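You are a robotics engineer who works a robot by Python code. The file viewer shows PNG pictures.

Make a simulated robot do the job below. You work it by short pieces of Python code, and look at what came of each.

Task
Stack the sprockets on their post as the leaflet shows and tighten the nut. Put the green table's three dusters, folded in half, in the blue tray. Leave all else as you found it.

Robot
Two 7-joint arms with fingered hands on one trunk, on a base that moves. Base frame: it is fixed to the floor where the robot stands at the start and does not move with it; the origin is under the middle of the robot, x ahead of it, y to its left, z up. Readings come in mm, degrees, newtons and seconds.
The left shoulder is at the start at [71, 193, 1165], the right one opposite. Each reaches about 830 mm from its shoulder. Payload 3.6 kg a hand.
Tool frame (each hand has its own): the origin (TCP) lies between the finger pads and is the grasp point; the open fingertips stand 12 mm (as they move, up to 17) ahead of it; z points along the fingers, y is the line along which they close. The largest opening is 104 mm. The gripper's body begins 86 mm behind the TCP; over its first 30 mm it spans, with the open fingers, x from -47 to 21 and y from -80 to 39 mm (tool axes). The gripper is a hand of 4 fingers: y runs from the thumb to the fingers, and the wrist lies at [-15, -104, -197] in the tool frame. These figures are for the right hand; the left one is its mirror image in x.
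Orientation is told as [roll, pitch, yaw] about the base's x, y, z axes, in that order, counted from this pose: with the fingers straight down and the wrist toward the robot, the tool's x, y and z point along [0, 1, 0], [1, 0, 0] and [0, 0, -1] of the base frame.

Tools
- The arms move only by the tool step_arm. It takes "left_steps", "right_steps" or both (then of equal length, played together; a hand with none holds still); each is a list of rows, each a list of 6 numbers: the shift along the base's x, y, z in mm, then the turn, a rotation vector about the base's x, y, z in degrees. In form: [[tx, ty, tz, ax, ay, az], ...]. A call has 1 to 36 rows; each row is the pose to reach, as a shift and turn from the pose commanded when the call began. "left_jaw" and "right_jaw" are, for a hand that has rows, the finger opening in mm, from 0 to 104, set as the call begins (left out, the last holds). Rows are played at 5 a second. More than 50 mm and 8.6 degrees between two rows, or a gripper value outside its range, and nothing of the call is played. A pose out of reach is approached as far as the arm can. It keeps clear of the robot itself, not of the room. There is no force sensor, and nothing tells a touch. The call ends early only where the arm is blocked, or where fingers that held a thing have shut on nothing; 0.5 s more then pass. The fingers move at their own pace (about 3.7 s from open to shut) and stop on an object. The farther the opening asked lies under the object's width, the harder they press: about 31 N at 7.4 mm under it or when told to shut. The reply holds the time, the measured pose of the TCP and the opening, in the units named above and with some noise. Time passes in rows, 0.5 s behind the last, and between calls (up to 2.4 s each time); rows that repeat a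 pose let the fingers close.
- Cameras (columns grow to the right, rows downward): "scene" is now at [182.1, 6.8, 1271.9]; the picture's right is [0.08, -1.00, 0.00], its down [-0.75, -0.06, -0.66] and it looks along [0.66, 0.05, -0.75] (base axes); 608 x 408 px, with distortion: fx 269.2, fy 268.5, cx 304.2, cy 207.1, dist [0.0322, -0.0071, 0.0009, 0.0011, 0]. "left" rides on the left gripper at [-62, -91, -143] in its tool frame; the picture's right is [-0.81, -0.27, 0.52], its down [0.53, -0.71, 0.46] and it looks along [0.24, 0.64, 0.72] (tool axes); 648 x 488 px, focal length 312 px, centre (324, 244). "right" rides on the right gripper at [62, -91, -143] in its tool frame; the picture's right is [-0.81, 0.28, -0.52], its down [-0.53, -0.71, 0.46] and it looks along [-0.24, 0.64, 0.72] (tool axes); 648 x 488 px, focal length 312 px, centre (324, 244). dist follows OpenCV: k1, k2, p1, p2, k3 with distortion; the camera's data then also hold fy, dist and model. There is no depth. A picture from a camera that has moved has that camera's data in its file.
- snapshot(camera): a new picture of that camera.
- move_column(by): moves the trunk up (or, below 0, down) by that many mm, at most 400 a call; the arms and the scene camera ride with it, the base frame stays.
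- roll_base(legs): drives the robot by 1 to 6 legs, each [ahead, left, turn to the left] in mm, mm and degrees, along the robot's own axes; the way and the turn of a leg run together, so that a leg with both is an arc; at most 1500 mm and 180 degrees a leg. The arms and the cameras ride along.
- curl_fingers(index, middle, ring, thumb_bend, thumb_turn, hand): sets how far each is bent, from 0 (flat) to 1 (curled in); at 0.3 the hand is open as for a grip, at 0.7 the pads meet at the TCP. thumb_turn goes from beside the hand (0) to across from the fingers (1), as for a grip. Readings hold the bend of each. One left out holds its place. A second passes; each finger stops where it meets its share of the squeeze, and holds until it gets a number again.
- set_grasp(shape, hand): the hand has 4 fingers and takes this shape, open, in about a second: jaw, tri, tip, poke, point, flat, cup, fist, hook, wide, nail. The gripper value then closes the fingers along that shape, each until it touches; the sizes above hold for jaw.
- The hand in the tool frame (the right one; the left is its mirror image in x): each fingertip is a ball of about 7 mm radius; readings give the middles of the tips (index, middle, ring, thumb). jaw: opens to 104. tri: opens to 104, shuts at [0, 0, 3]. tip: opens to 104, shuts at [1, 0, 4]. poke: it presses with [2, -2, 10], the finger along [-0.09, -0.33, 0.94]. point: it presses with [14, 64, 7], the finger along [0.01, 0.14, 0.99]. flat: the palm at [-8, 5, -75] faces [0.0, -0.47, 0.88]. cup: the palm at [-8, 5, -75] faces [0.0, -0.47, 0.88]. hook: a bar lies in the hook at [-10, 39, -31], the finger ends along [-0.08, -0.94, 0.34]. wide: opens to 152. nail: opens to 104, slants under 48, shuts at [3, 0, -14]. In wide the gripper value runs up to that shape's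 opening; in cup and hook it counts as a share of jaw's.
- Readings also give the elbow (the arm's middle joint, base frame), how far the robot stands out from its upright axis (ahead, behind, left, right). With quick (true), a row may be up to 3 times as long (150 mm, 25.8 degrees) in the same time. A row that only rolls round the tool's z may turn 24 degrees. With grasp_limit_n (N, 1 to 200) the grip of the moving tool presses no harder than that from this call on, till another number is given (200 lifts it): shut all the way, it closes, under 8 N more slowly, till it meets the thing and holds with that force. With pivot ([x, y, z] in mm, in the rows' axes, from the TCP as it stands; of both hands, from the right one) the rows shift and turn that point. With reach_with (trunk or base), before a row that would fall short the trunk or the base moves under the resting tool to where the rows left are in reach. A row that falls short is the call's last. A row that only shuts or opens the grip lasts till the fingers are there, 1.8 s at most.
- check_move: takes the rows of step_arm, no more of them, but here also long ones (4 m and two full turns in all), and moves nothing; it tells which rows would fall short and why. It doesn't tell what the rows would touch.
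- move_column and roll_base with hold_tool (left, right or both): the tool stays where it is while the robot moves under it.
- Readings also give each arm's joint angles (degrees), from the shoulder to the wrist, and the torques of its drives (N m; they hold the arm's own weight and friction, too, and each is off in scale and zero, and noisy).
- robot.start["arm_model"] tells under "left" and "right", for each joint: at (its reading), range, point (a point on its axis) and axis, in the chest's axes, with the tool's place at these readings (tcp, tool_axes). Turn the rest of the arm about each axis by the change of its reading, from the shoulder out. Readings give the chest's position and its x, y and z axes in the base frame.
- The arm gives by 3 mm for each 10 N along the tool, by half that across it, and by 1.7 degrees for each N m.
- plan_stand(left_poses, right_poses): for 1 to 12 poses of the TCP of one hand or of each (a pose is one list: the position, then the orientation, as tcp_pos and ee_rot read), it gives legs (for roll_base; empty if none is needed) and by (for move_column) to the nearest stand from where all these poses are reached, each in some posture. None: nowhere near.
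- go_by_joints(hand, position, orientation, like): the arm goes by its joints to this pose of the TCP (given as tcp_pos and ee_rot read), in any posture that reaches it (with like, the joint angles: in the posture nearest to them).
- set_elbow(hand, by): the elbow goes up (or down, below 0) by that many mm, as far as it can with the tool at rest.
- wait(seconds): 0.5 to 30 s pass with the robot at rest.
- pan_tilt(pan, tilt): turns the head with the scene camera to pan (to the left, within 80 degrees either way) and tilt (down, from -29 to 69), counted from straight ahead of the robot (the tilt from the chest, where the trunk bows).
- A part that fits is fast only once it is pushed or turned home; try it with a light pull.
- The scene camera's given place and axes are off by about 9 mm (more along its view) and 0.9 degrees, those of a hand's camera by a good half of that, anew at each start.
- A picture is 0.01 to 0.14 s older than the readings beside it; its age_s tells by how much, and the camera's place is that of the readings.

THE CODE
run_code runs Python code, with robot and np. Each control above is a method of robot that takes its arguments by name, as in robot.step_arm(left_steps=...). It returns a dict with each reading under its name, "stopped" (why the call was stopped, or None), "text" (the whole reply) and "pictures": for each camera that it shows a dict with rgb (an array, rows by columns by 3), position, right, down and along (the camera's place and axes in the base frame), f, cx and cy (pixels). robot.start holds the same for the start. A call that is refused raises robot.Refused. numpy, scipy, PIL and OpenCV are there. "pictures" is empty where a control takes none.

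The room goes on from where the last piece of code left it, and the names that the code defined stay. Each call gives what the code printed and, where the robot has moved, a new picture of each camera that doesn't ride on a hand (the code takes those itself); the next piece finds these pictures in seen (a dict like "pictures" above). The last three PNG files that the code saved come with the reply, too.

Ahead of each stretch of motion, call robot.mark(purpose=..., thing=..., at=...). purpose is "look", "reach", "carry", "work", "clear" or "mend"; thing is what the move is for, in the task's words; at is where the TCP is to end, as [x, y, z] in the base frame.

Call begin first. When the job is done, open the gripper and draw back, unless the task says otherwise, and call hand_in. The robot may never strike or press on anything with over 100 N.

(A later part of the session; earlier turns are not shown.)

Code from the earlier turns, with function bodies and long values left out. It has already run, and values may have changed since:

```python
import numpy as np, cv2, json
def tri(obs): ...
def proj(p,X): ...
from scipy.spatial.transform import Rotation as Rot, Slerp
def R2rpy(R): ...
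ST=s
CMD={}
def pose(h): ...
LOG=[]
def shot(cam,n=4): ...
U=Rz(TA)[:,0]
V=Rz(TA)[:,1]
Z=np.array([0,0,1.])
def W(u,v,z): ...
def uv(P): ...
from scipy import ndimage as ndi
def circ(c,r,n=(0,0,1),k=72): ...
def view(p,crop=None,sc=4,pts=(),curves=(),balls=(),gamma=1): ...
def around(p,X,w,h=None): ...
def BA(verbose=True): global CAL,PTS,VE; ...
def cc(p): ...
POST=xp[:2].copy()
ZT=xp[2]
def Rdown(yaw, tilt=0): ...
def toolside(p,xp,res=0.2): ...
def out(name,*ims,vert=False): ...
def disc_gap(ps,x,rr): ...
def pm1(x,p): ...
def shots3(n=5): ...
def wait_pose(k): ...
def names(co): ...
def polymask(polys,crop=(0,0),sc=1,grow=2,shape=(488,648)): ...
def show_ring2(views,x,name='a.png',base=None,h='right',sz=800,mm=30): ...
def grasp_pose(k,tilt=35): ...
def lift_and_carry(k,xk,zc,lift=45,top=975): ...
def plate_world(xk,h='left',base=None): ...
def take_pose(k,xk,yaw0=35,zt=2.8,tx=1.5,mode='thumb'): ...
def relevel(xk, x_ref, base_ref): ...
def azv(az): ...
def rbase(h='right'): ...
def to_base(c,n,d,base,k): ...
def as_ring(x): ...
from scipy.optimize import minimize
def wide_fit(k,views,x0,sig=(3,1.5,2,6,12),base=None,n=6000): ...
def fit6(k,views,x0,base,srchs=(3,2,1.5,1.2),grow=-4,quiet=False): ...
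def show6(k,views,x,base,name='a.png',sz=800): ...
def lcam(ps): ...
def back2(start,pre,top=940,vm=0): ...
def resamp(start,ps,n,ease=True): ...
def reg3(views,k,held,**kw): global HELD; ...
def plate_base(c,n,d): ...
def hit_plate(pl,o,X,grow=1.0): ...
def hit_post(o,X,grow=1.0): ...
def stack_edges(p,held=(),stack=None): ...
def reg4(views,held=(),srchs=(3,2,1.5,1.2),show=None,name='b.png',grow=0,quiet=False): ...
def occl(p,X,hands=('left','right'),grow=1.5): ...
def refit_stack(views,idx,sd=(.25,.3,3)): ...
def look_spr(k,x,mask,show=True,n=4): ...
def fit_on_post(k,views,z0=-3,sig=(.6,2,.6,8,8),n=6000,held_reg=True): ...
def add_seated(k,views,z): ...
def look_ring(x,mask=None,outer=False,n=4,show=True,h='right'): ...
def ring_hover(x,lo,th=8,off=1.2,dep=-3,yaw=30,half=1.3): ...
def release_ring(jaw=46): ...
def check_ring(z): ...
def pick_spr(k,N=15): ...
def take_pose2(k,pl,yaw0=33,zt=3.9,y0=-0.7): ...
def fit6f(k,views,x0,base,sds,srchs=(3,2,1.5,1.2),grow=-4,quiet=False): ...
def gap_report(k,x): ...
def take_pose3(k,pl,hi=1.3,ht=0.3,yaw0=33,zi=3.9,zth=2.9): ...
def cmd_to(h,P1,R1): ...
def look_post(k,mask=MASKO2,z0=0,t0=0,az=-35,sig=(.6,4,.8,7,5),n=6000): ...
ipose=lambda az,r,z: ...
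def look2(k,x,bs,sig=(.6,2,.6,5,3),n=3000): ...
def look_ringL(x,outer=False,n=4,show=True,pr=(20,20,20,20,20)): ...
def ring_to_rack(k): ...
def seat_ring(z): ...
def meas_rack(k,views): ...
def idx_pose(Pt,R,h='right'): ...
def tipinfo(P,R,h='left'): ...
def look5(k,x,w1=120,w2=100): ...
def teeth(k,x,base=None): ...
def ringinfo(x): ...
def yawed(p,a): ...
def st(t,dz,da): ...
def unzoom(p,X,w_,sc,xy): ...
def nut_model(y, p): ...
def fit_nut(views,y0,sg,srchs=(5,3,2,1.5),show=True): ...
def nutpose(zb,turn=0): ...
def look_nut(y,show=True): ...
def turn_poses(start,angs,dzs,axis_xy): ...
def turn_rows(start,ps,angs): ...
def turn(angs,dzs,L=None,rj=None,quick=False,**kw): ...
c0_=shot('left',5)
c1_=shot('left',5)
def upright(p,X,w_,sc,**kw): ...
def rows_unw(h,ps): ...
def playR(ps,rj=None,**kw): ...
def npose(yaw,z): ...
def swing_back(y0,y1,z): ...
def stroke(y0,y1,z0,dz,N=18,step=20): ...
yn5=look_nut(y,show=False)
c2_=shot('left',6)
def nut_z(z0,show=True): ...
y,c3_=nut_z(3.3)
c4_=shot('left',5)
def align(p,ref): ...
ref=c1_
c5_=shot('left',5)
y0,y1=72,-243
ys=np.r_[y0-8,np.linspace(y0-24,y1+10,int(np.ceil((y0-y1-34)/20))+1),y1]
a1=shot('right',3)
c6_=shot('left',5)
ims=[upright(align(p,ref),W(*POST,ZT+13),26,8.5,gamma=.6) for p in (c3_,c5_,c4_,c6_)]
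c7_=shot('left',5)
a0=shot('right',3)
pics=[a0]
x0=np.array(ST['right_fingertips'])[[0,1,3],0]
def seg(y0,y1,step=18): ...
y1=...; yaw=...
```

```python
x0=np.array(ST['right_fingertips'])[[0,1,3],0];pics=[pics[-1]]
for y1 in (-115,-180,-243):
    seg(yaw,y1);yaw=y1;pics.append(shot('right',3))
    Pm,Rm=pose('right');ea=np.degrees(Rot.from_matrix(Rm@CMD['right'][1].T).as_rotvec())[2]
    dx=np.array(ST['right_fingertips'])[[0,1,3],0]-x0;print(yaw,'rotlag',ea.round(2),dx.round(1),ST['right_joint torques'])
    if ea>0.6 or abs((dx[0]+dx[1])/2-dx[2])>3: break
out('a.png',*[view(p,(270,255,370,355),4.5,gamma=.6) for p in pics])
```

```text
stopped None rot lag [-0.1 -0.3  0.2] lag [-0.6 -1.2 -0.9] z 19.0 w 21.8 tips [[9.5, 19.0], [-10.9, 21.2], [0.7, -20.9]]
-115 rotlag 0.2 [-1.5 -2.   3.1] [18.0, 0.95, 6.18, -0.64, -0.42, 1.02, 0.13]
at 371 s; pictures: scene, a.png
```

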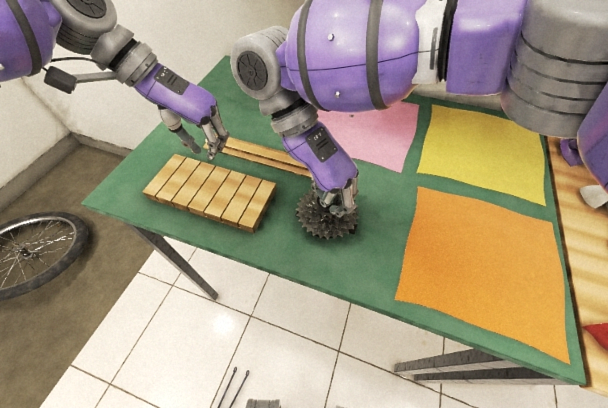

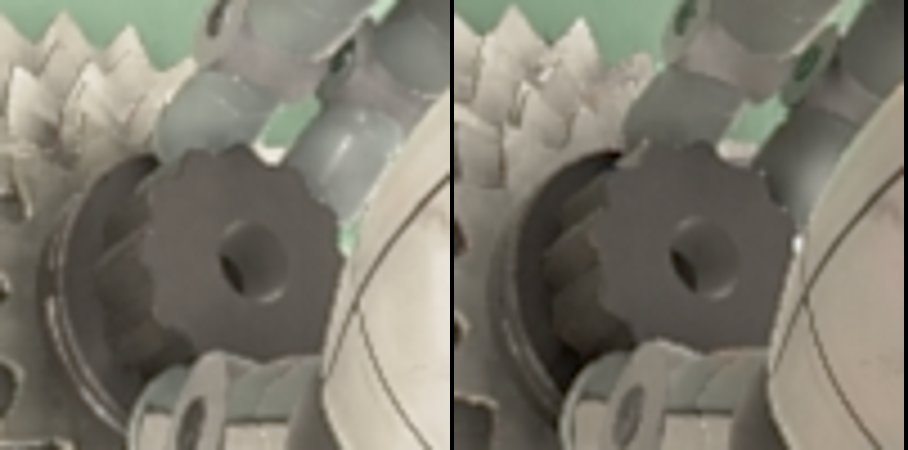

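```python
pics=[pics[-1]]
for y1 in (-180,-243):
    seg(yaw,y1);yaw=y1;pics.append(shot('right',3))
    Pm,Rm=pose('right');ea=np.degrees(Rot.from_matrix(Rm@CMD['right'][1].T).as_rotvec())[2]
    t=np.array(ST['right_fingertips'])[[0,1,3],0];df=(t[0]+t[1])/2-t[2];print(yaw,'rotlag',ea.round(2),'defl',df.round(1),ST['right_joint torques'])
    if ea>0.6 or df>5: break
out('a.png',*[view(p,(270,255,370,355),4.5,gamma=.6) for p in pics])
c8_=shot('left',5)
ims=[upright(align(p,ref),W(*POST,ZT+13),26,8.5,gamma=.6) for p in (c5_,c7_,c6_,c8_)]
for im in ims:
    for yy in range(0,im.shape[0],30): im[yy,::4]=(0,255,255)
out('b.png',*ims)
```

```text
stopped None rot lag [-0.2  0.2  0.2] lag [ 0.7 -0.8 -0.7] z 18.9 w 22.2 tips [[8.7, 18.7], [-12.6, 20.8], [-3.2, -21.3]]
-180 rotlag 0.2 defl 1.2 [17.35, -1.1, 7.42, 0.14, 0.61, -0.5, 0.0]
stopped None rot lag [-0.4  0.4  0.5] lag [-0.9 -1.5 -0.7] z 18.7 w 20.7 tips [[9.0, 18.0], [-9.2, 21.6], [-7.6, -21.6]]
-243 rotlag 0.5 defl 7.5 [17.02, -0.02, 7.85, -0.99, 0.24, -0.4, 0.19]
[ 0.4 -1.2] [ 0.4 -0.9] [ 0.2 -0.6] [-0.1 -0.2]
at 374 s; pictures: scene, a.png, b.png
```

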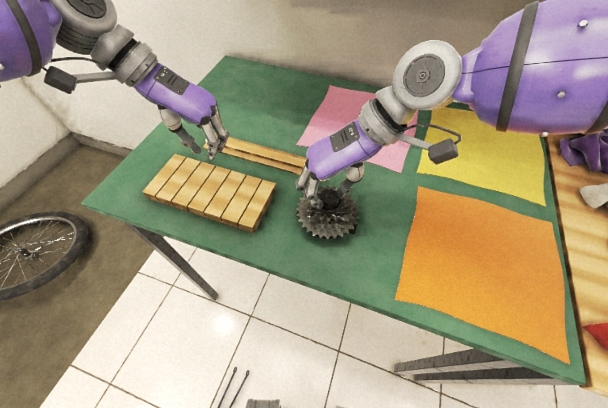

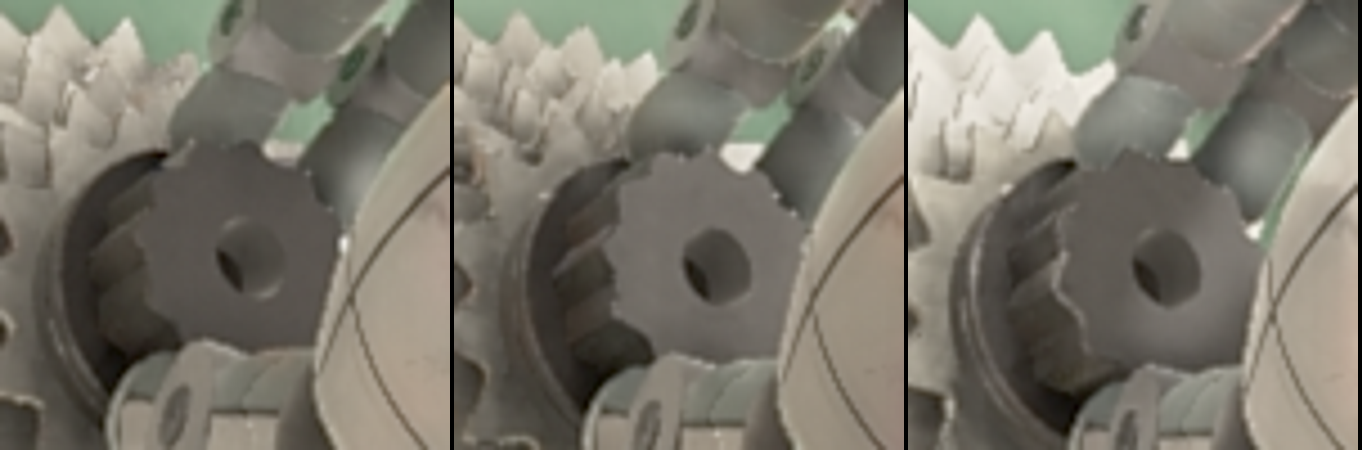

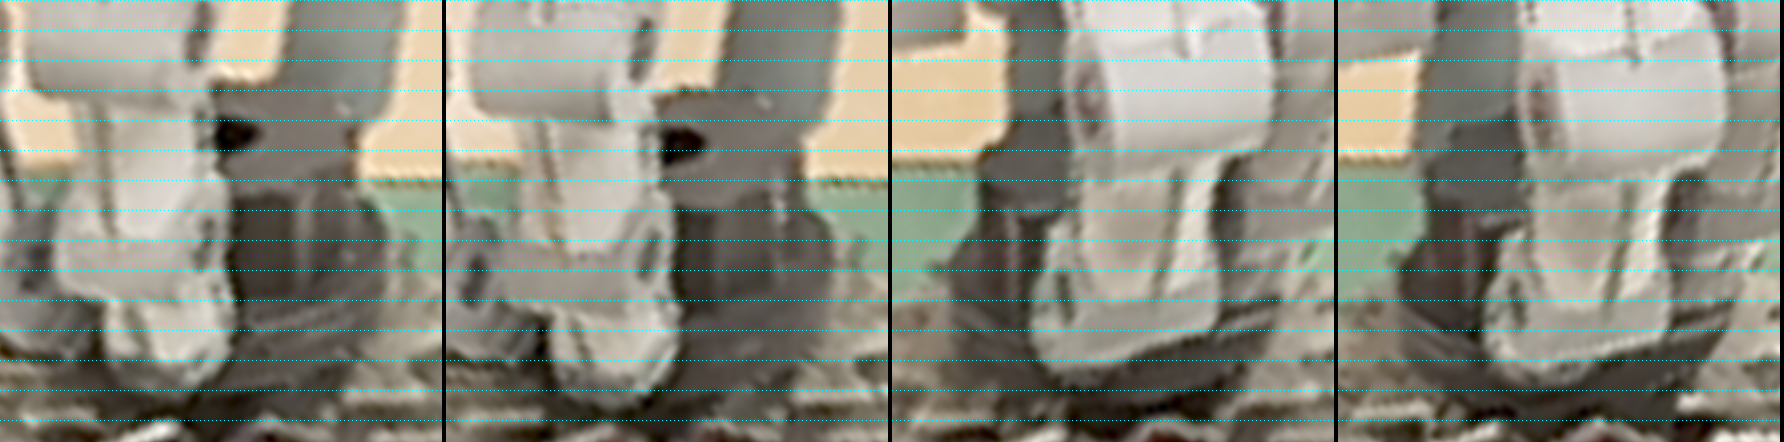

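```python
def nut_phase(n=5,show=False):
    a=shot('right',n);reg4([a],quiet=True);p=cc(a);im=np.asarray(a['rgb'],float)
    # hole centre first
    y=yn5.copy();y[:5]=[0,0,22.15,0,0];best=None
    G=np.sqrt(sum(ndi.gaussian_gradient_magnitude(im[...,k],.8)**2 for k in range(3)));G=np.minimum(G,12)
    t=np.radians(np.arange(0,360,2.));rad=np.cos(t)[:,None]*U+np.sin(t)[:,None]*V
    def sc(x):
        c=W(POST[0]+x[0],POST[1]+x[1],ZT+22.15);X=np.vstack([c+rad*(15.45+.6*np.cos(12*(t-np.radians(x[2]))))[:,None],c+rad[::4]*5.1]);q=proj(p,X)
        return -ndi.map_coordinates(G,[q[:,1],q[:,0]],order=1).mean()
    O=[minimize(sc,[0,0,ph],method='Nelder-Mead',options=dict(initial_simplex=np.array([0,0,ph])+np.vstack([np.zeros(3),np.diag([.6,.6,4])]))) for ph in range(0,30,5)];o=min(O,key=lambda o:o.fun);x=o.x
    c=W(POST[0]+x[0],POST[1]+x[1],ZT+22.15);X=c+rad*(15.45+.6*np.cos(12*(t-np.radians(x[2]))))[:,None]
    Pm,Rm=pose('right');ea=np.degrees(Rot.from_matrix(Rm@CMD['right'][1].T).as_rotvec())[2];tp=np.array(ST['right_fingertips'])[[0,1,3],0]
    print('phase %.1f'%(x[2]%30),x[:2].round(1),'score %.1f'%-o.fun,'rotlag %.2f'%ea,'tips x',tp,'tq',ST['right_joint torques'][4:])
    return view(p,around(p,c,42),5,curves=[X[::2]],gamma=.6)
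ims=[nut_phase()]
for y1 in (-255,-267):
    playR([npose(y1+6,19.3),npose(y1,19.3)]);yaw=y1;ims.append(nut_phase())
out('a.png',*ims)
```

```text
phase 6.4 [ 0.8 -0.4] score 10.1 rotlag 0.50 tips x [ 9.  -9.2 -7.6] tq [0.24, -0.4, 0.19]
stopped None rot lag [-0.2  0.3  0.9] lag [-1.1 -1.  -0.3] z 19.0 w 21.1 tips [[7.9, 18.2], [-10.6, 21.0], [-5.1, -20.8]]
phase 23.6 [ 0.6 -0.8] score 9.7 rotlag 0.90 tips x [  7.9 -10.6  -5.1] tq [0.24, -0.23, 0.31]
stopped None rot lag [-0.2  0.3  0.8] lag [-1.4 -0.6 -0.5] z 18.8 w 21.1 tips [[7.9, 18.2], [-10.6, 21.0], [-5.1, -20.8]]
phase 12.4 [ 0.7 -1.1] score 9.2 rotlag 0.80 tips x [  7.9 -10.6  -5.1] tq [0.43, 0.08, 0.42]
at 376 s; pictures: scene, a.png
```

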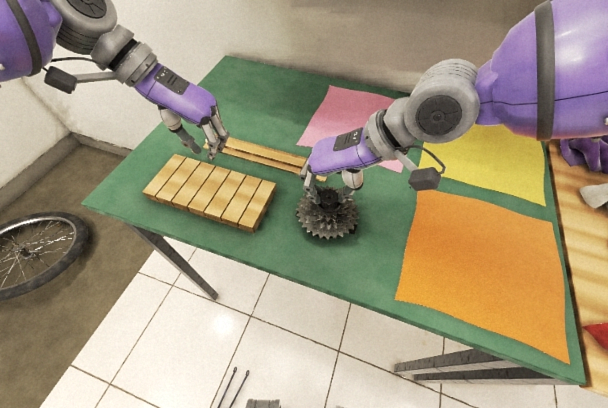

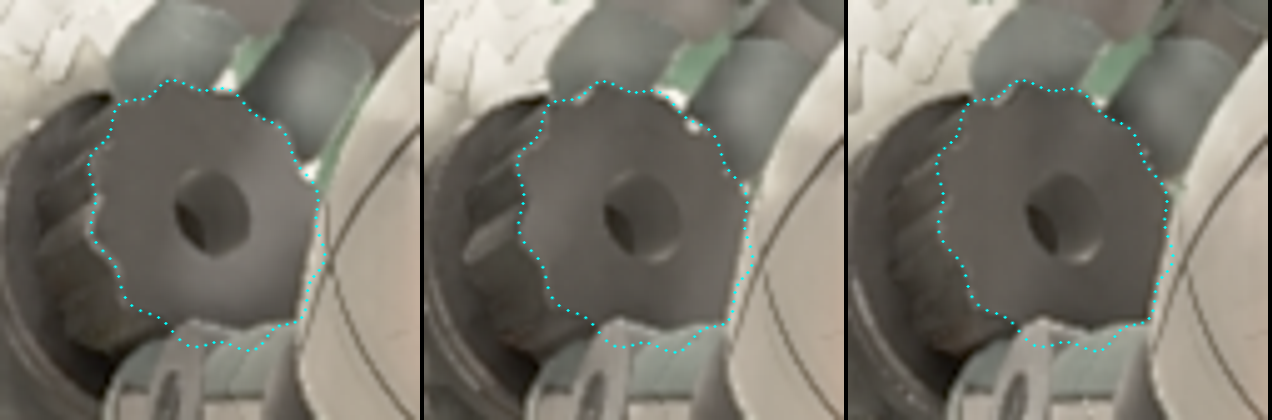

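```python
robot.mark(purpose='work',thing='nut',at=npose(60,19.3)[0].round(1).tolist())
ys=np.r_[-267,-266,-262,np.linspace(-246,50,14),60]
playR([npose(y,19.6) for y in ys],rj=42)
playR([npose(60,19.6)]*2,rj=10,grasp_limit_n=200);ims=[nut_phase()]
yaw=60
for i in range(2):
    playR([npose(yaw-7,19.6),npose(yaw-14,19.6)]);yaw-=14;ims.append(nut_phase())
out('a.png',*ims)
```

```text
stopped None rot lag [0.3 0.  0.1] lag [ 0.  -0.6  0.4] z 20.0 w 42.9 tips [[8.4, 28.0], [-9.3, 28.2], [-1.8, -29.9]]
stopped None rot lag [ 0.3  0.1 -0.2] lag [0.6 1.  0.2] z 19.8 w 20.7 tips [[9.6, 18.4], [-7.7, 18.5], [1.9, -21.1]]
phase 11.6 [ 0.1 -1.1] score 10.1 rotlag -0.20 tips x [ 9.6 -7.7  1.9] tq [-0.45, -0.86, 0.15]
stopped None rot lag [0.3 0.2 0. ] lag [-1.1 -0.9  0.2] z 19.8 w 19.5 tips [[10.8, 17.2], [-7.2, 19.3], [-5.3, -21.0]]
phase 11.2 [-0.3 -1.4] score 9.1 rotlag 0.00 tips x [10.8 -7.2 -5.3] tq [-0.49, 0.46, 0.14]
stopped None rot lag [0.3 0.1 1. ] lag [-2.5 -1.8  0.2] z 19.8 w 18.7 tips [[11.3, 16.2], [-7.9, 19.6], [-7.8, -20.2]]
phase 11.2 [-0.9 -1. ] score 10.1 rotlag 1.00 tips x [11.3 -7.9 -7.8] tq [-0.42, 1.7, 0.18]
at 384 s; pictures: scene, a.png
```

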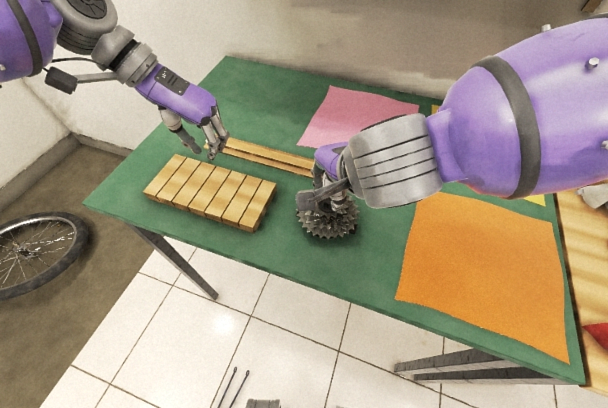

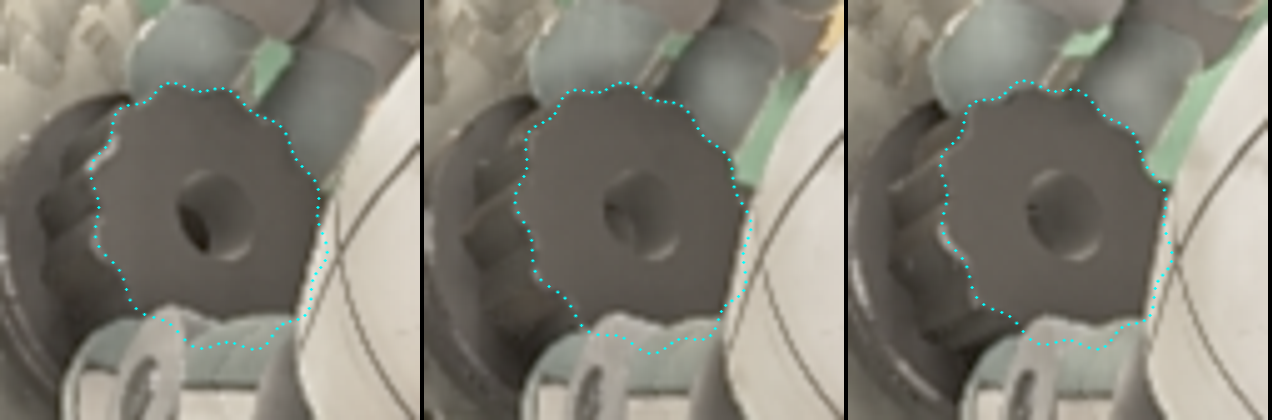

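```python
ims=[]
for i in range(2):
    playR([npose(yaw-6,19.6),npose(yaw-12,19.6)]);yaw-=12;ims.append(nut_phase())
out('a.png',*ims)
```

```text
stopped None rot lag [0.4 0.1 0.8] lag [0.2 0.6 0.2] z 19.8 w 18.3 tips [[7.6, 17.9], [-9.3, 18.1], [-3.8, -20.9]]
phase 29.1 [ 1.4 -0.6] score 10.0 rotlag 0.80 tips x [ 7.6 -9.3 -3.8] tq [-0.42, -0.88, 0.52]
stopped None rot lag [ 0.3 -0.6  0.1] lag [ 5.9  2.  -0.1] z 19.5 w 17.9 tips [[5.6, 18.5], [-8.4, 14.6], [-3.0, -19.7]]
phase 27.7 [-0.8 -0.6] score 10.1 rotlag 0.10 tips x [ 5.6 -8.4 -3. ] tq [-1.6, -2.38, 0.86]
at 386 s; pictures: scene, a.png
```

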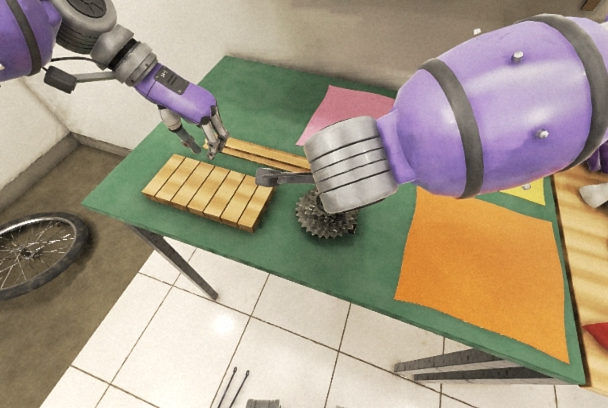

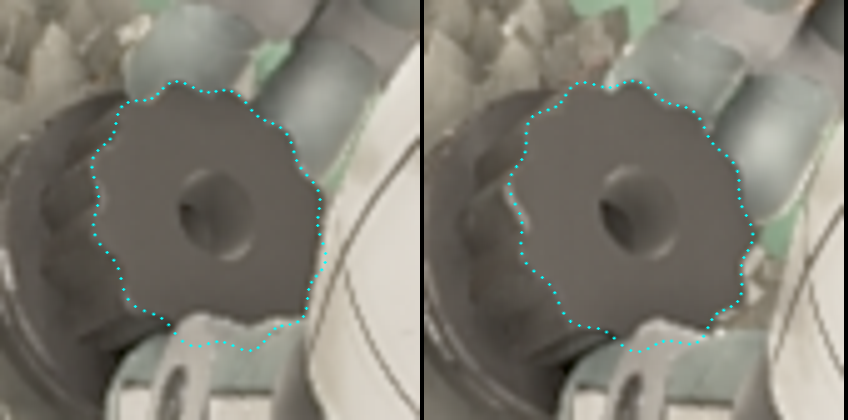

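```python
def npose2(yaw,z,bx): P,R=npose(yaw,z);return (P+R[:,0]*bx,R)
robot.mark(purpose='work',thing='nut',at=npose(57,19)[0].round(1).tolist())
playR([npose(yaw,19.6)]*2+[npose(y,19.2) for y in (15,30,47,57)],rj=42)
ims=[nut_phase()]
playR([npose(57,19.2)]*2,rj=10,grasp_limit_n=200);yaw=57
playR([npose2(57-t,19.2,t/28*2.5) for t in (9,18,27)]);yaw=30;ims.append(nut_phase())
for i in range(3):
    playR([npose2(yaw-4,19.2,2.8),npose2(yaw-8,19.2,2.8)]);yaw-=8;ims.append(nut_phase())
    if np.linalg.norm(pose('right')[0]-CMD['right'][0])>3.5: break
out('a.png',*[im[30:390,30:390] for im in ims])
```

```text
stopped None rot lag [ 0.1 -0.1  0.2] lag [-0.7  0.2  0.1] z 19.3 w 43.7 tips [[8.2, 29.1], [-7.8, 29.0], [0.2, -28.3]]
phase 29.0 [-0.1 -0.8] score 10.2 rotlag 0.20 tips x [ 8.2 -7.8  0.2] tq [-0.35, -0.32, 0.03]
stopped None rot lag [ 0.3  0.1 -0.3] lag [ 0.1  1.6 -0. ] z 19.2 w 18.3 tips [[10.8, 18.6], [-7.0, 21.8], [-0.8, -21.2]]
stopped None rot lag [0.3 0.2 0. ] lag [ 0.4 -0.2 -0. ] z 19.2 w 17.9 tips [[11.2, 16.7], [-11.7, 21.1], [-6.4, -20.1]]
phase 29.1 [-1. -1.] score 9.9 rotlag 0.00 tips x [ 11.2 -11.7  -6.4] tq [-0.54, 0.15, 0.32]
stopped None rot lag [ 0.2 -0.4  0.2] lag [ 4.1  2.4 -0. ] z 19.2 w 17.6 tips [[7.3, 18.7], [-13.0, 14.7], [-2.9, -21.1]]
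phase 28.1 [-0.7 -0.6] score 10.4 rotlag 0.20 tips x [  7.3 -13.   -2.9] tq [-1.19, -2.7, 0.7]
at 392 s; pictures: scene, a.png
```

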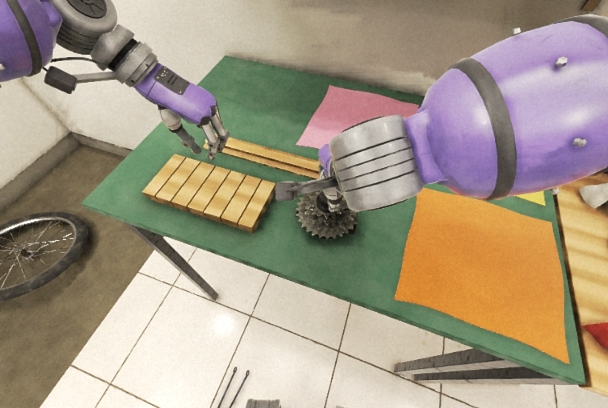

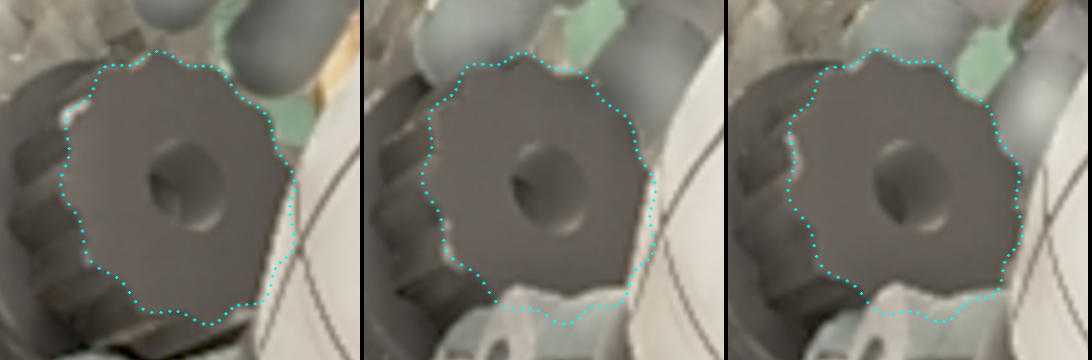

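```python
def npose3(yaw,z,bx,by): P,R=npose(yaw,z);return (P+R[:,0]*bx+R[:,1]*by,R)
def tlag(): Pm,Rm=pose('right');e=Rm.T@(Pm-CMD['right'][0]);print('tool lag',e.round(1));return e
robot.mark(purpose='work',thing='nut',at=npose(62,19)[0].round(1).tolist())
playR([npose2(yaw,19.2,1.5),npose(yaw,19.2)]+[npose(y,19.2) for y in (30,47,62)],rj=42)
ims=[nut_phase()]
playR([npose(62,19.2)]*2,rj=10,grasp_limit_n=200);yaw=62
playR([npose3(62,19.2,0,-3),npose3(62,19.2,0,-6)]);tlag()
playR([npose3(62-t,19.2,t/24*3,-6) for t in (8,16,24)]);yaw=38;tlag();ims.append(nut_phase())
out('a.png',*[im[30:390,30:390] for im in ims])
```

```text
stopped None rot lag [ 0.1 -0.2  0.3] lag [-0.2 -0.1 -0.1] z 19.1 w 44.1 tips [[8.0, 28.2], [-8.2, 28.4], [0.3, -28.9]]
phase 28.5 [ 0. -1.] score 10.1 rotlag 0.30 tips x [ 8.  -8.2  0.3] tq [-0.38, -0.38, 0.09]
stopped None rot lag [ 0.  -0.1  0. ] lag [ 0.4 -0.  -0.1] z 19.1 w 23.4 tips [[10.2, 19.6], [-8.7, 19.1], [-0.3, -20.1]]
stopped None rot lag [0.3 0.  0.2] lag [-3.1  1.9  0.3] z 19.5 w 23.8 tips [[9.7, 20.7], [-8.7, 21.2], [0.1, -19.2]]
tool lag [-0.3  3.7 -0.3]
stopped None rot lag [0.2 0.2 0.6] lag [-2.2  1.4  0.5] z 19.7 w 22.6 tips [[9.4, 18.8], [-10.9, 23.3], [-3.0, -18.6]]
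tool lag [ 0.8  2.5 -0.5]
phase 27.8 [-0.6 -1.3] score 9.8 rotlag 0.60 tips x [  9.4 -10.9  -3. ] tq [0.54, 0.44, 0.2]
at 397 s; pictures: scene, a.png
```

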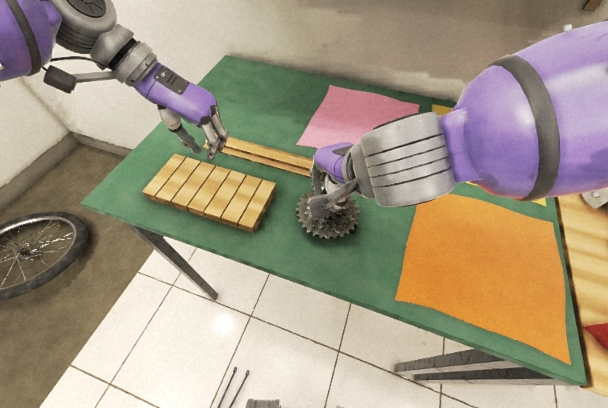

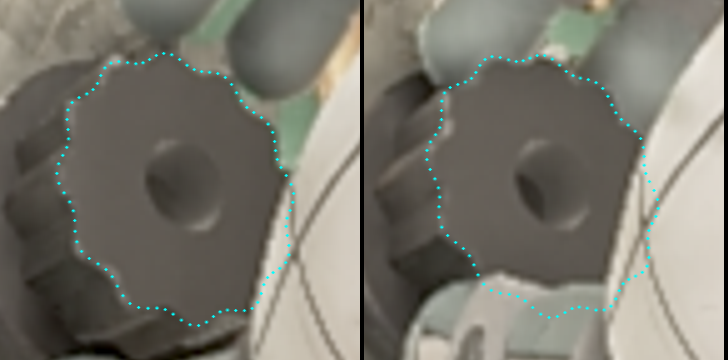

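```python
ims=[]
for i in range(3):
    playR([npose3(yaw-3.5,19.2,3,-7),npose3(yaw-7,19.2,3,-7.5)]);yaw-=7;e=tlag();ims.append(nut_phase())
    if abs(e[0])>3: break
out('a.png',*[im[30:390,30:390] for im in ims])
```

```text
stopped None rot lag [0.3 0.  1.1] lag [-3.1  1.9  0.5] z 19.7 w 22.6 tips [[9.8, 18.2], [-11.7, 23.8], [-3.9, -17.4]]
tool lag [ 1.6  3.3 -0.5]
phase 23.3 [-0.9 -1.2] score 9.9 rotlag 1.10 tips x [  9.8 -11.7  -3.9] tq [1.19, 0.39, 0.31]
stopped None rot lag [0.5 0.5 0.5] lag [-7.3  4.9  1.1] z 20.3 w 17.9 tips [[8.2, 15.3], [-11.2, 20.1], [13.6, 8.8]]
tool lag [ 4.6  7.5 -1. ]
phase 6.2 [-2.4 -0.1] score 7.9 rotlag 0.50 tips x [  8.2 -11.2  13.6] tq [3.03, 1.68, -0.34]
at 398 s; pictures: scene, a.png
```

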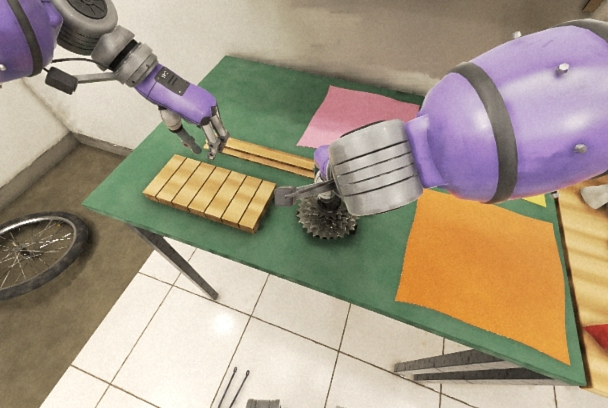

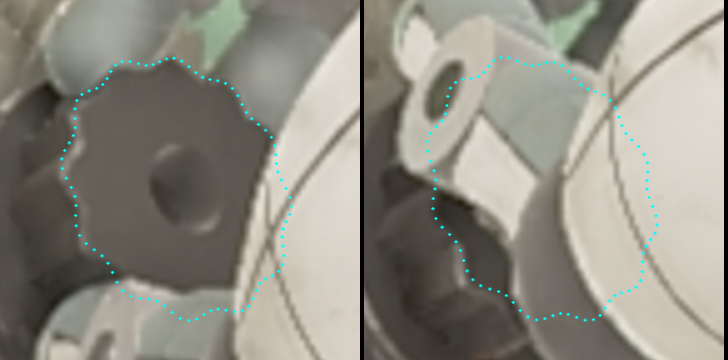

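```python
print(ST['right_fingertips'])
P0_,R0_=npose3(yaw,21,0,3)
pr=[(P0_,R0_),(P0_+Z*5,R0_),(P0_+Z*14,R0_),(P0_+Z*30,R0_),(P0_+Z*45+U*10,R0_)]
robot.mark(purpose='clear',thing='nut',at=pr[-1][0].round(1).tolist())
playR(pr,rj=45)
im=nut_phase()
a=shot('right',4);c=shot('left',5);b=shot('scene',4);reg4([a,c,b])
cv=[circ(W(*POST,ZT+z_),20.9,k=50) for z_ in (0,)]
out('b.png',view(cc(a),around(cc(a),W(*POST,ZT+5),100),4,gamma=.7),upright(c,W(*POST,ZT-5),72,5.5,gamma=.7,curves=cv))
```

```text
[[8.2, 15.3, 3.0], [-11.2, 20.1, 4.3], [-25.0, -3.5, -65.4], [13.6, 8.8, -7.8]]
stopped None rot lag [ 0.  -0.1  0.1] lag [ 0.1 -0.5 -0.3] z 65.7 w 45.6 tips [[7.6, 30.2], [-8.8, 29.7], [-0.4, -31.2]]
phase 27.8 [-0.2 -0.7] score 10.3 rotlag 0.10 tips x [ 7.6 -8.8 -0.4] tq [-0.59, -0.03, -0.01]
right shift [-0.1  1.1] 228 res 0.38
left shift [-0.1 -0.8] 164 res 0.46
scene shift [-0.1  0.2] 194 res 0.44
at 400 s; pictures: scene, b.png
```

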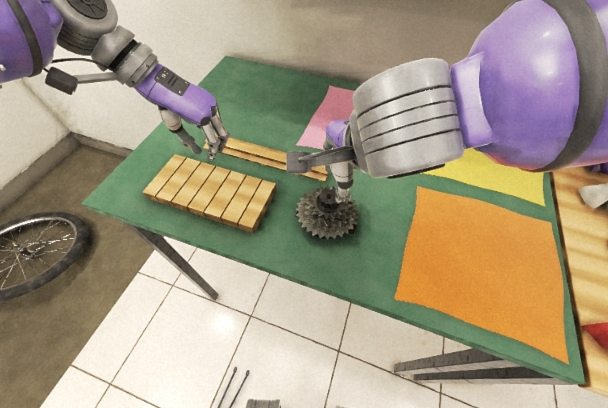

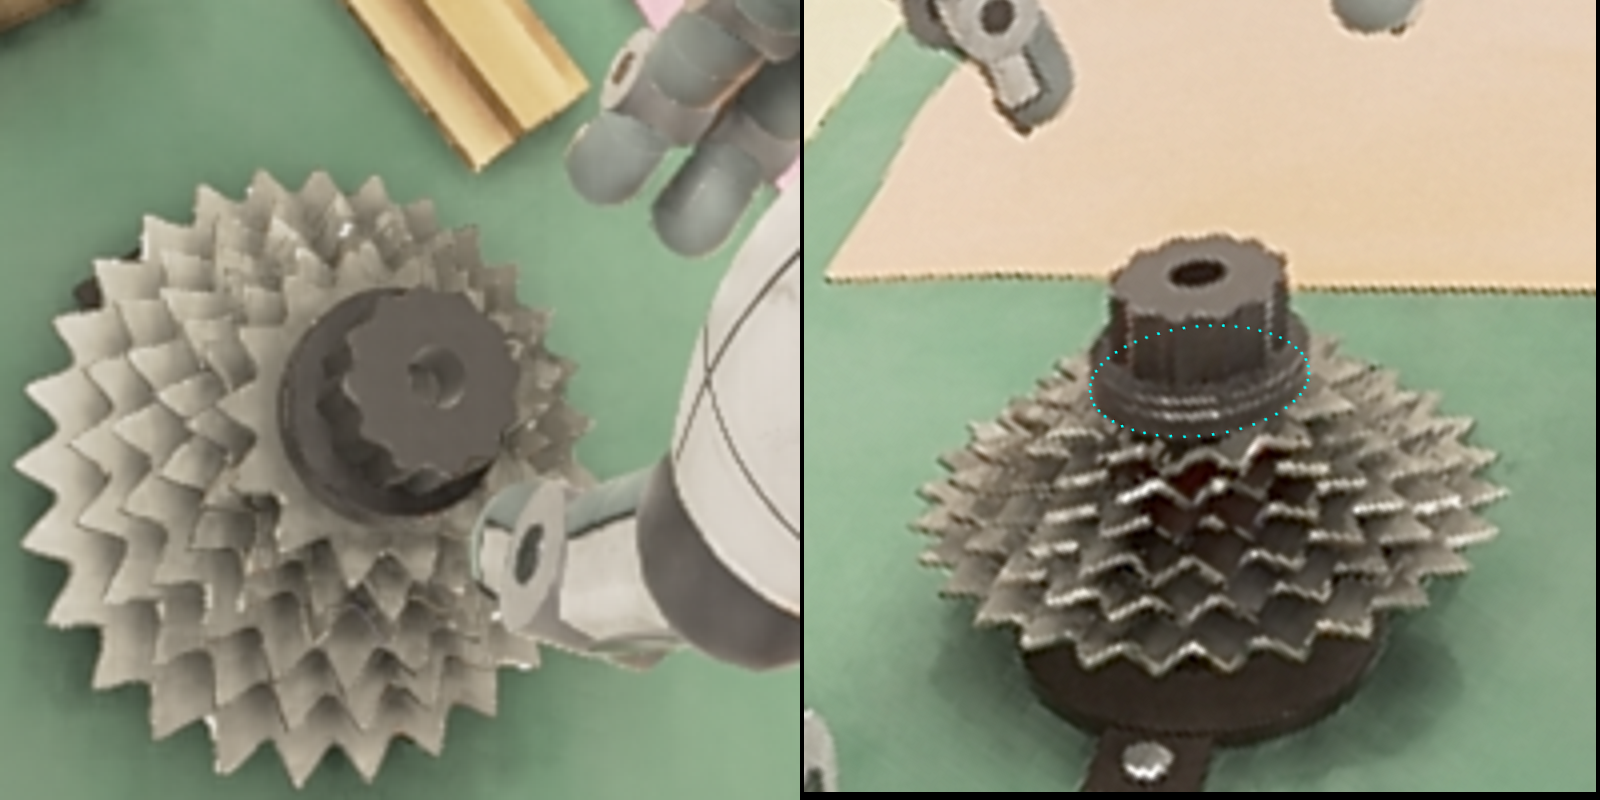

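```python
print(CAL)
print(uv(np.r_[899.9,-566.1,0]),robot.start['chest position'],robot.start['chest axes'],robot.start['trunk travel left (down, up)'])
seenh=set()
for i,p in enumerate(LOG):
    if p['cam']=='scene':
        key=(tuple(np.round(p['base'])),tuple(np.round(p['head'])))
        if key not in seenh: seenh.add(key);print(i,key,p['t'])
```

```text
{'left': array([-2. ,  0.9, 11.3, -0.1, -0.3, -0.2,  0. ]), 'right': array([ 2.4, -5.4, -5. ,  0.6, -0.4, -0.3, -0. ]), 'scene': array([-4.7, -4.5,  2.5,  0.6,  0.2,  0.2,  0. ]), 'bo': array([[-0.9,  0. ,  0. ],
       [-0.7, -0.1, -0. ]])}
[ 969.9 -435.3    0. ] [53.2, 0.0, 1175.0] [[0.8801, 0.0, -0.4748], [0.0, 1.0, 0.0], [0.4748, 0.0, 0.8801]] [-399.0, 137.0]
2 ((np.float64(-11.0), np.float64(-27.0), np.float64(0.0)), (np.float64(-52.0), np.float64(69.0))) 10.2
3 ((np.float64(-11.0), np.float64(-27.0), np.float64(0.0)), (np.float64(-80.0), np.float64(69.0))) 11.6
4 ((np.float64(28.0), np.float64(-278.0), np.float64(-45.0)), (np.float64(-45.0), np.float64(45.0))) 16.9
5 ((np.float64(9.0), np.float64(-313.0), np.float64(-100.0)), (np.float64(-25.0), np.float64(55.0))) 21.2
7 ((np.float64(-472.0), np.float64(-1251.0), np.float64(-96.0)), (np.float64(-25.0), np.float64(55.0))) 27.7
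8 ((np.float64(-472.0), np.float64(-1251.0), np.float64(-96.0)), (np.float64(20.0), np.float64(45.0))) 29.2
9 ((np.float64(-24.0), np.float64(-2375.0), np.float64(-13.0)), (np.float64(0.0), np.float64(35.0))) 40.6
10 ((np.float64(1129.0), np.float64(-1507.0), np.float64(85.0)), (np.float64(0.0), np.float64(35.0))) 53.3
13 ((np.float64(900.0), np.float64(-566.0), np.float64(97.0)), (np.float64(0.0), np.float64(22.0))) 60.2
16 ((np.float64(900.0), np.float64(-566.0), np.float64(97.0)), (np.float64(5.0), np.float64(58.0))) 61.6
at 400 s; pictures: none, as the robot has not moved
```

```python
out('a.png',view(LOG[13],None,3))
out('b.png',view(LOG[10],None,3))
```

```text
at 400 s; pictures: a.png, b.png
```

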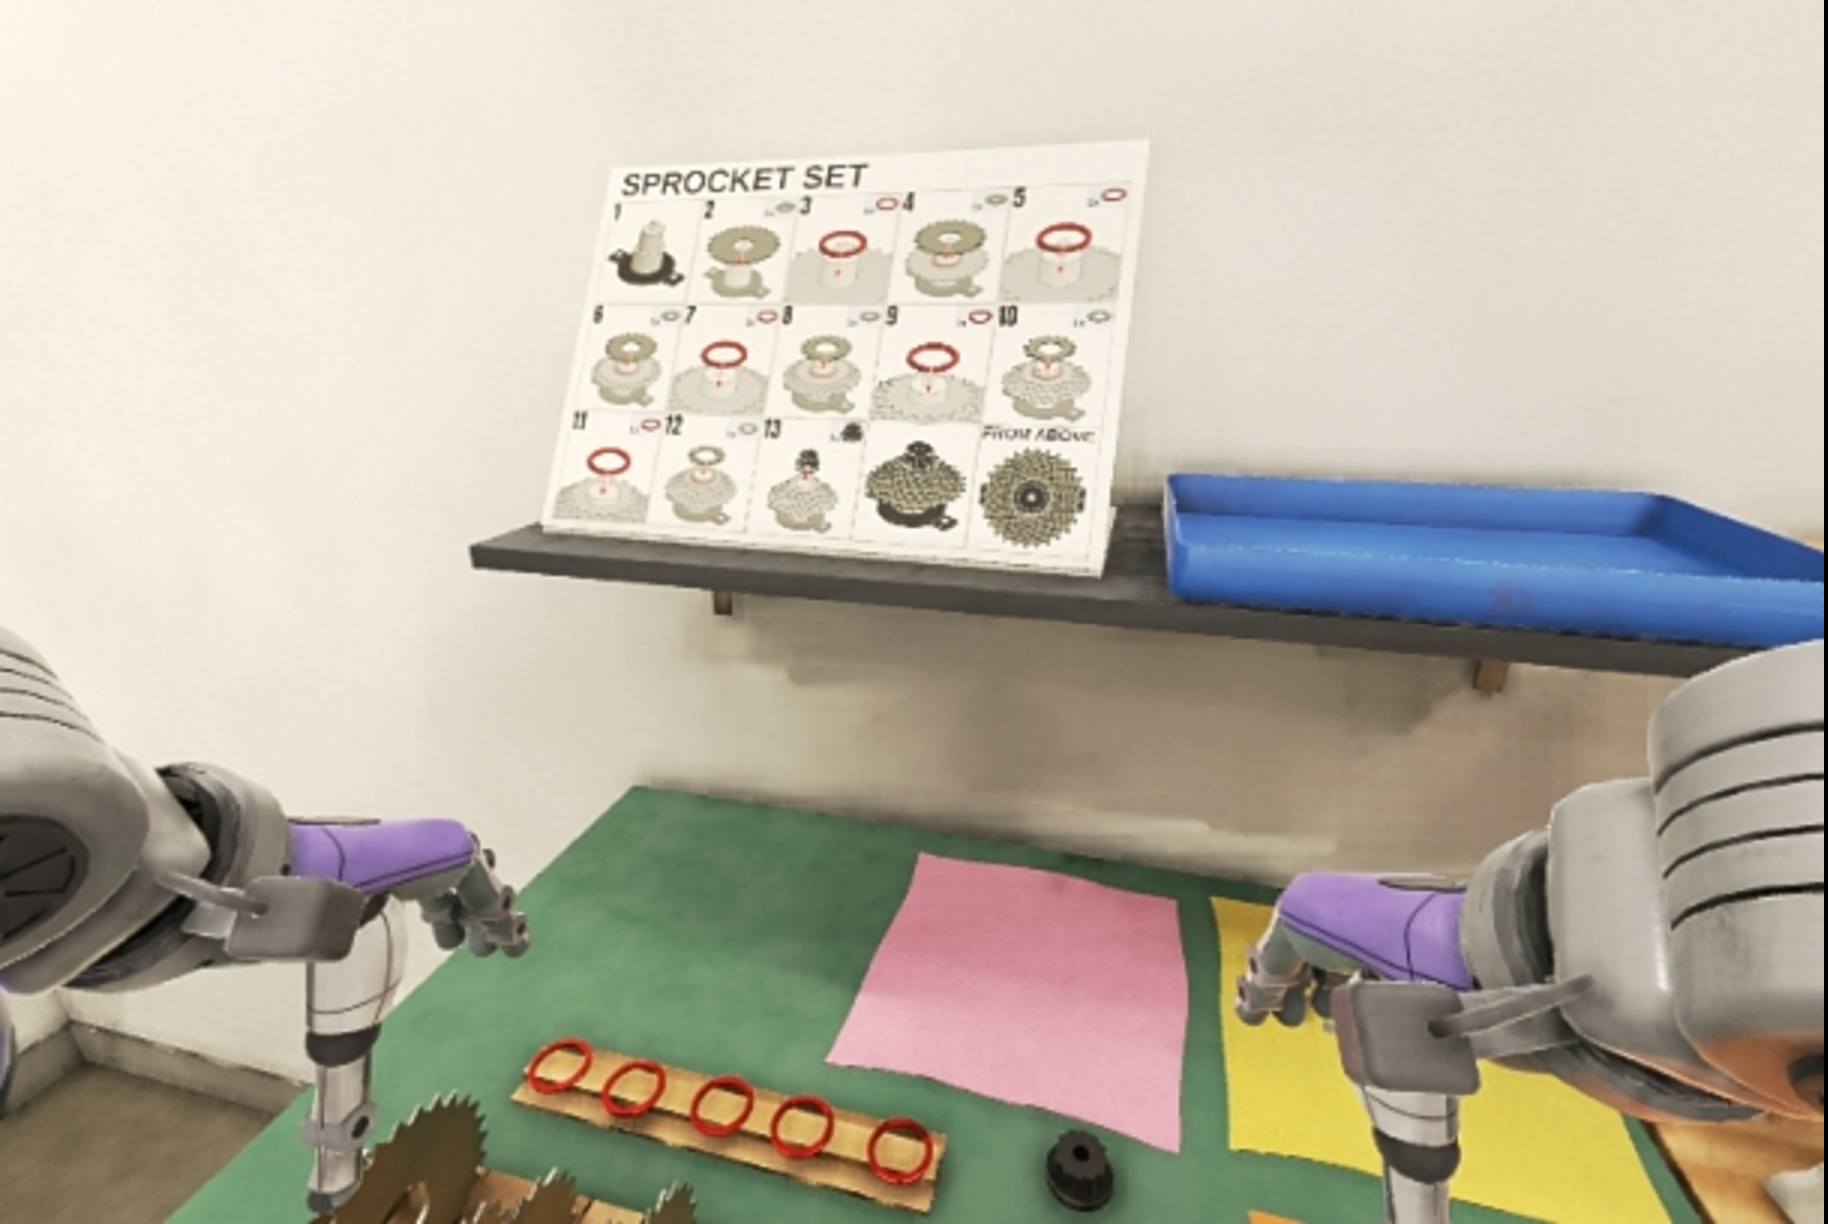

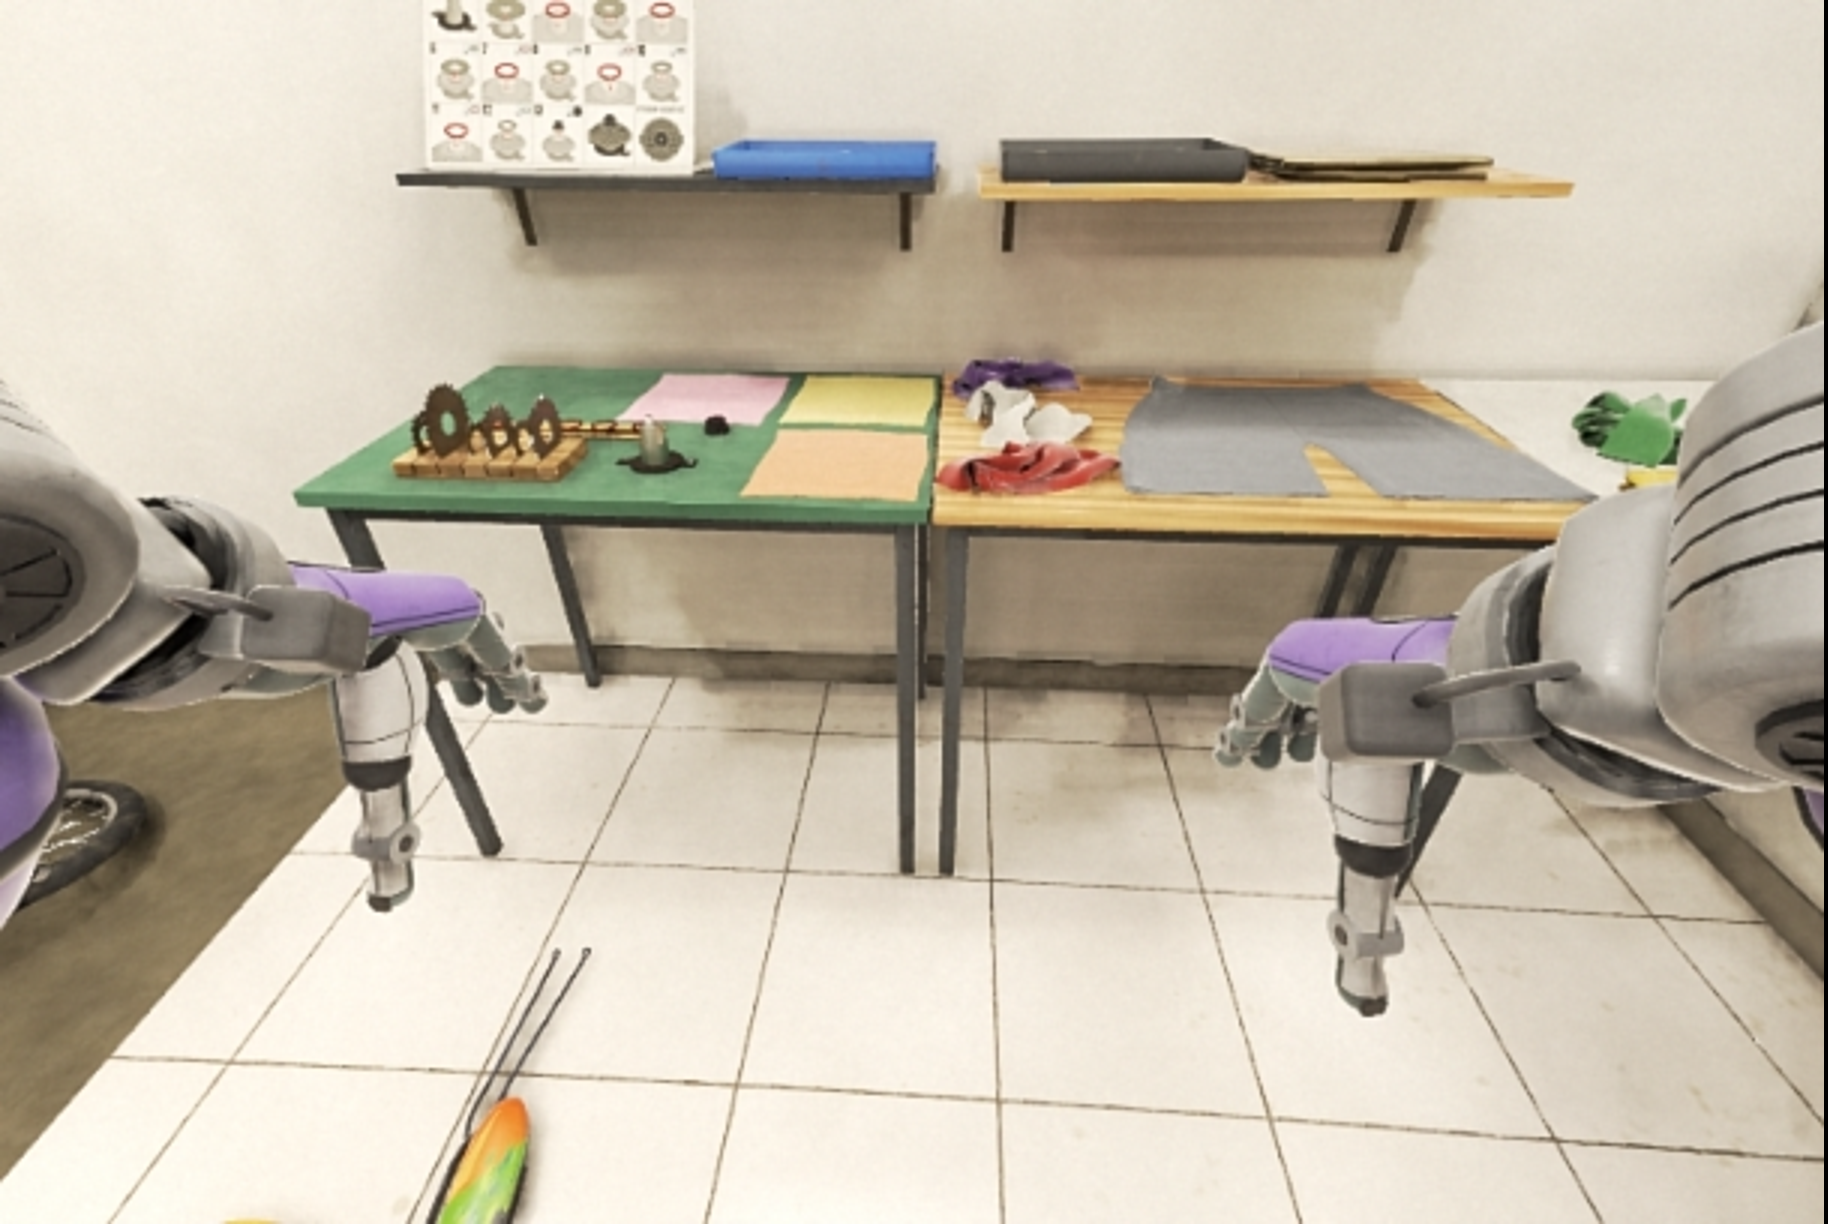

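```python
pa,pb=cc(LOG[13]),cc(LOG[10]);z3=lambda x,y:((x+.5)/3-.5,(y+.5)/3-.5)
for nm,qa,qb in [('shelf FL top',(470,545),(397,175)),('shelf FL bot',(472,567),(398,185)),('leaflet BR',(1102,575),(694,174)),('leaflet BL',(543,530),(424,170)),('tray FL rim',(1178,541),(714,151)),('tray BL rim',(1168,476),(730,141)),('tray BR rim',(1655,493),(935,142)),('tray FL bottom',(1178,597),(717,178)),('pinkBL',(920,853),(664,375)),('pinkFR',(1180,1152),(762,424))]:
    X_,e_=tri([(pa,)+z3(*qa),(pb,)+z3(*qb)]);print(nm,uv(X_).round(0),e_)
def pp(u,v,z,yaw=0): return np.r_[W(u,v,z),R2rpy(Rdown(yaw))].round(1).tolist()
Lp=[pp(1037,16,812),pp(1038,303,812),pp(762,298,812),pp(762,140,1000),pp(1005,130,1350),pp(1005,280,1330),pp(1005,390,1190)]
Rp=[pp(1246,16,812),pp(1248,303,812),pp(972,298,812),pp(972,140,1000),pp(1215,130,1350),pp(1215,280,1330),pp(1215,390,1190)]
o=robot.plan_stand(left_poses=Lp,right_poses=Rp);print(o['text'])
```

```text
shelf FL top [ 455.  241. 1157.] [1.2, 1.2]
shelf FL bot [ 456.  237. 1143.] [0.5, 0.5]
leaflet BR [ 906.  269. 1161.] [1.1, 1.1]
leaflet BL [ 466.  302. 1156.] [2.2, 2.2]
tray FL rim [ 948.  244. 1193.] [0.6, 0.6]
tray BL rim [ 943.  375. 1202.] [5.3, 5.3]
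tray BR rim [1271.  446. 1194.] [1.6, 1.6]
tray FL bottom [ 950.  236. 1160.] [2.1, 2.1]
pinkBL [746. 429. 800.] [1.9, 1.9]
pinkFR [989. 174. 799.] [1.2, 1.2]
legs: None
by: None
at 400 s; pictures: scene
```

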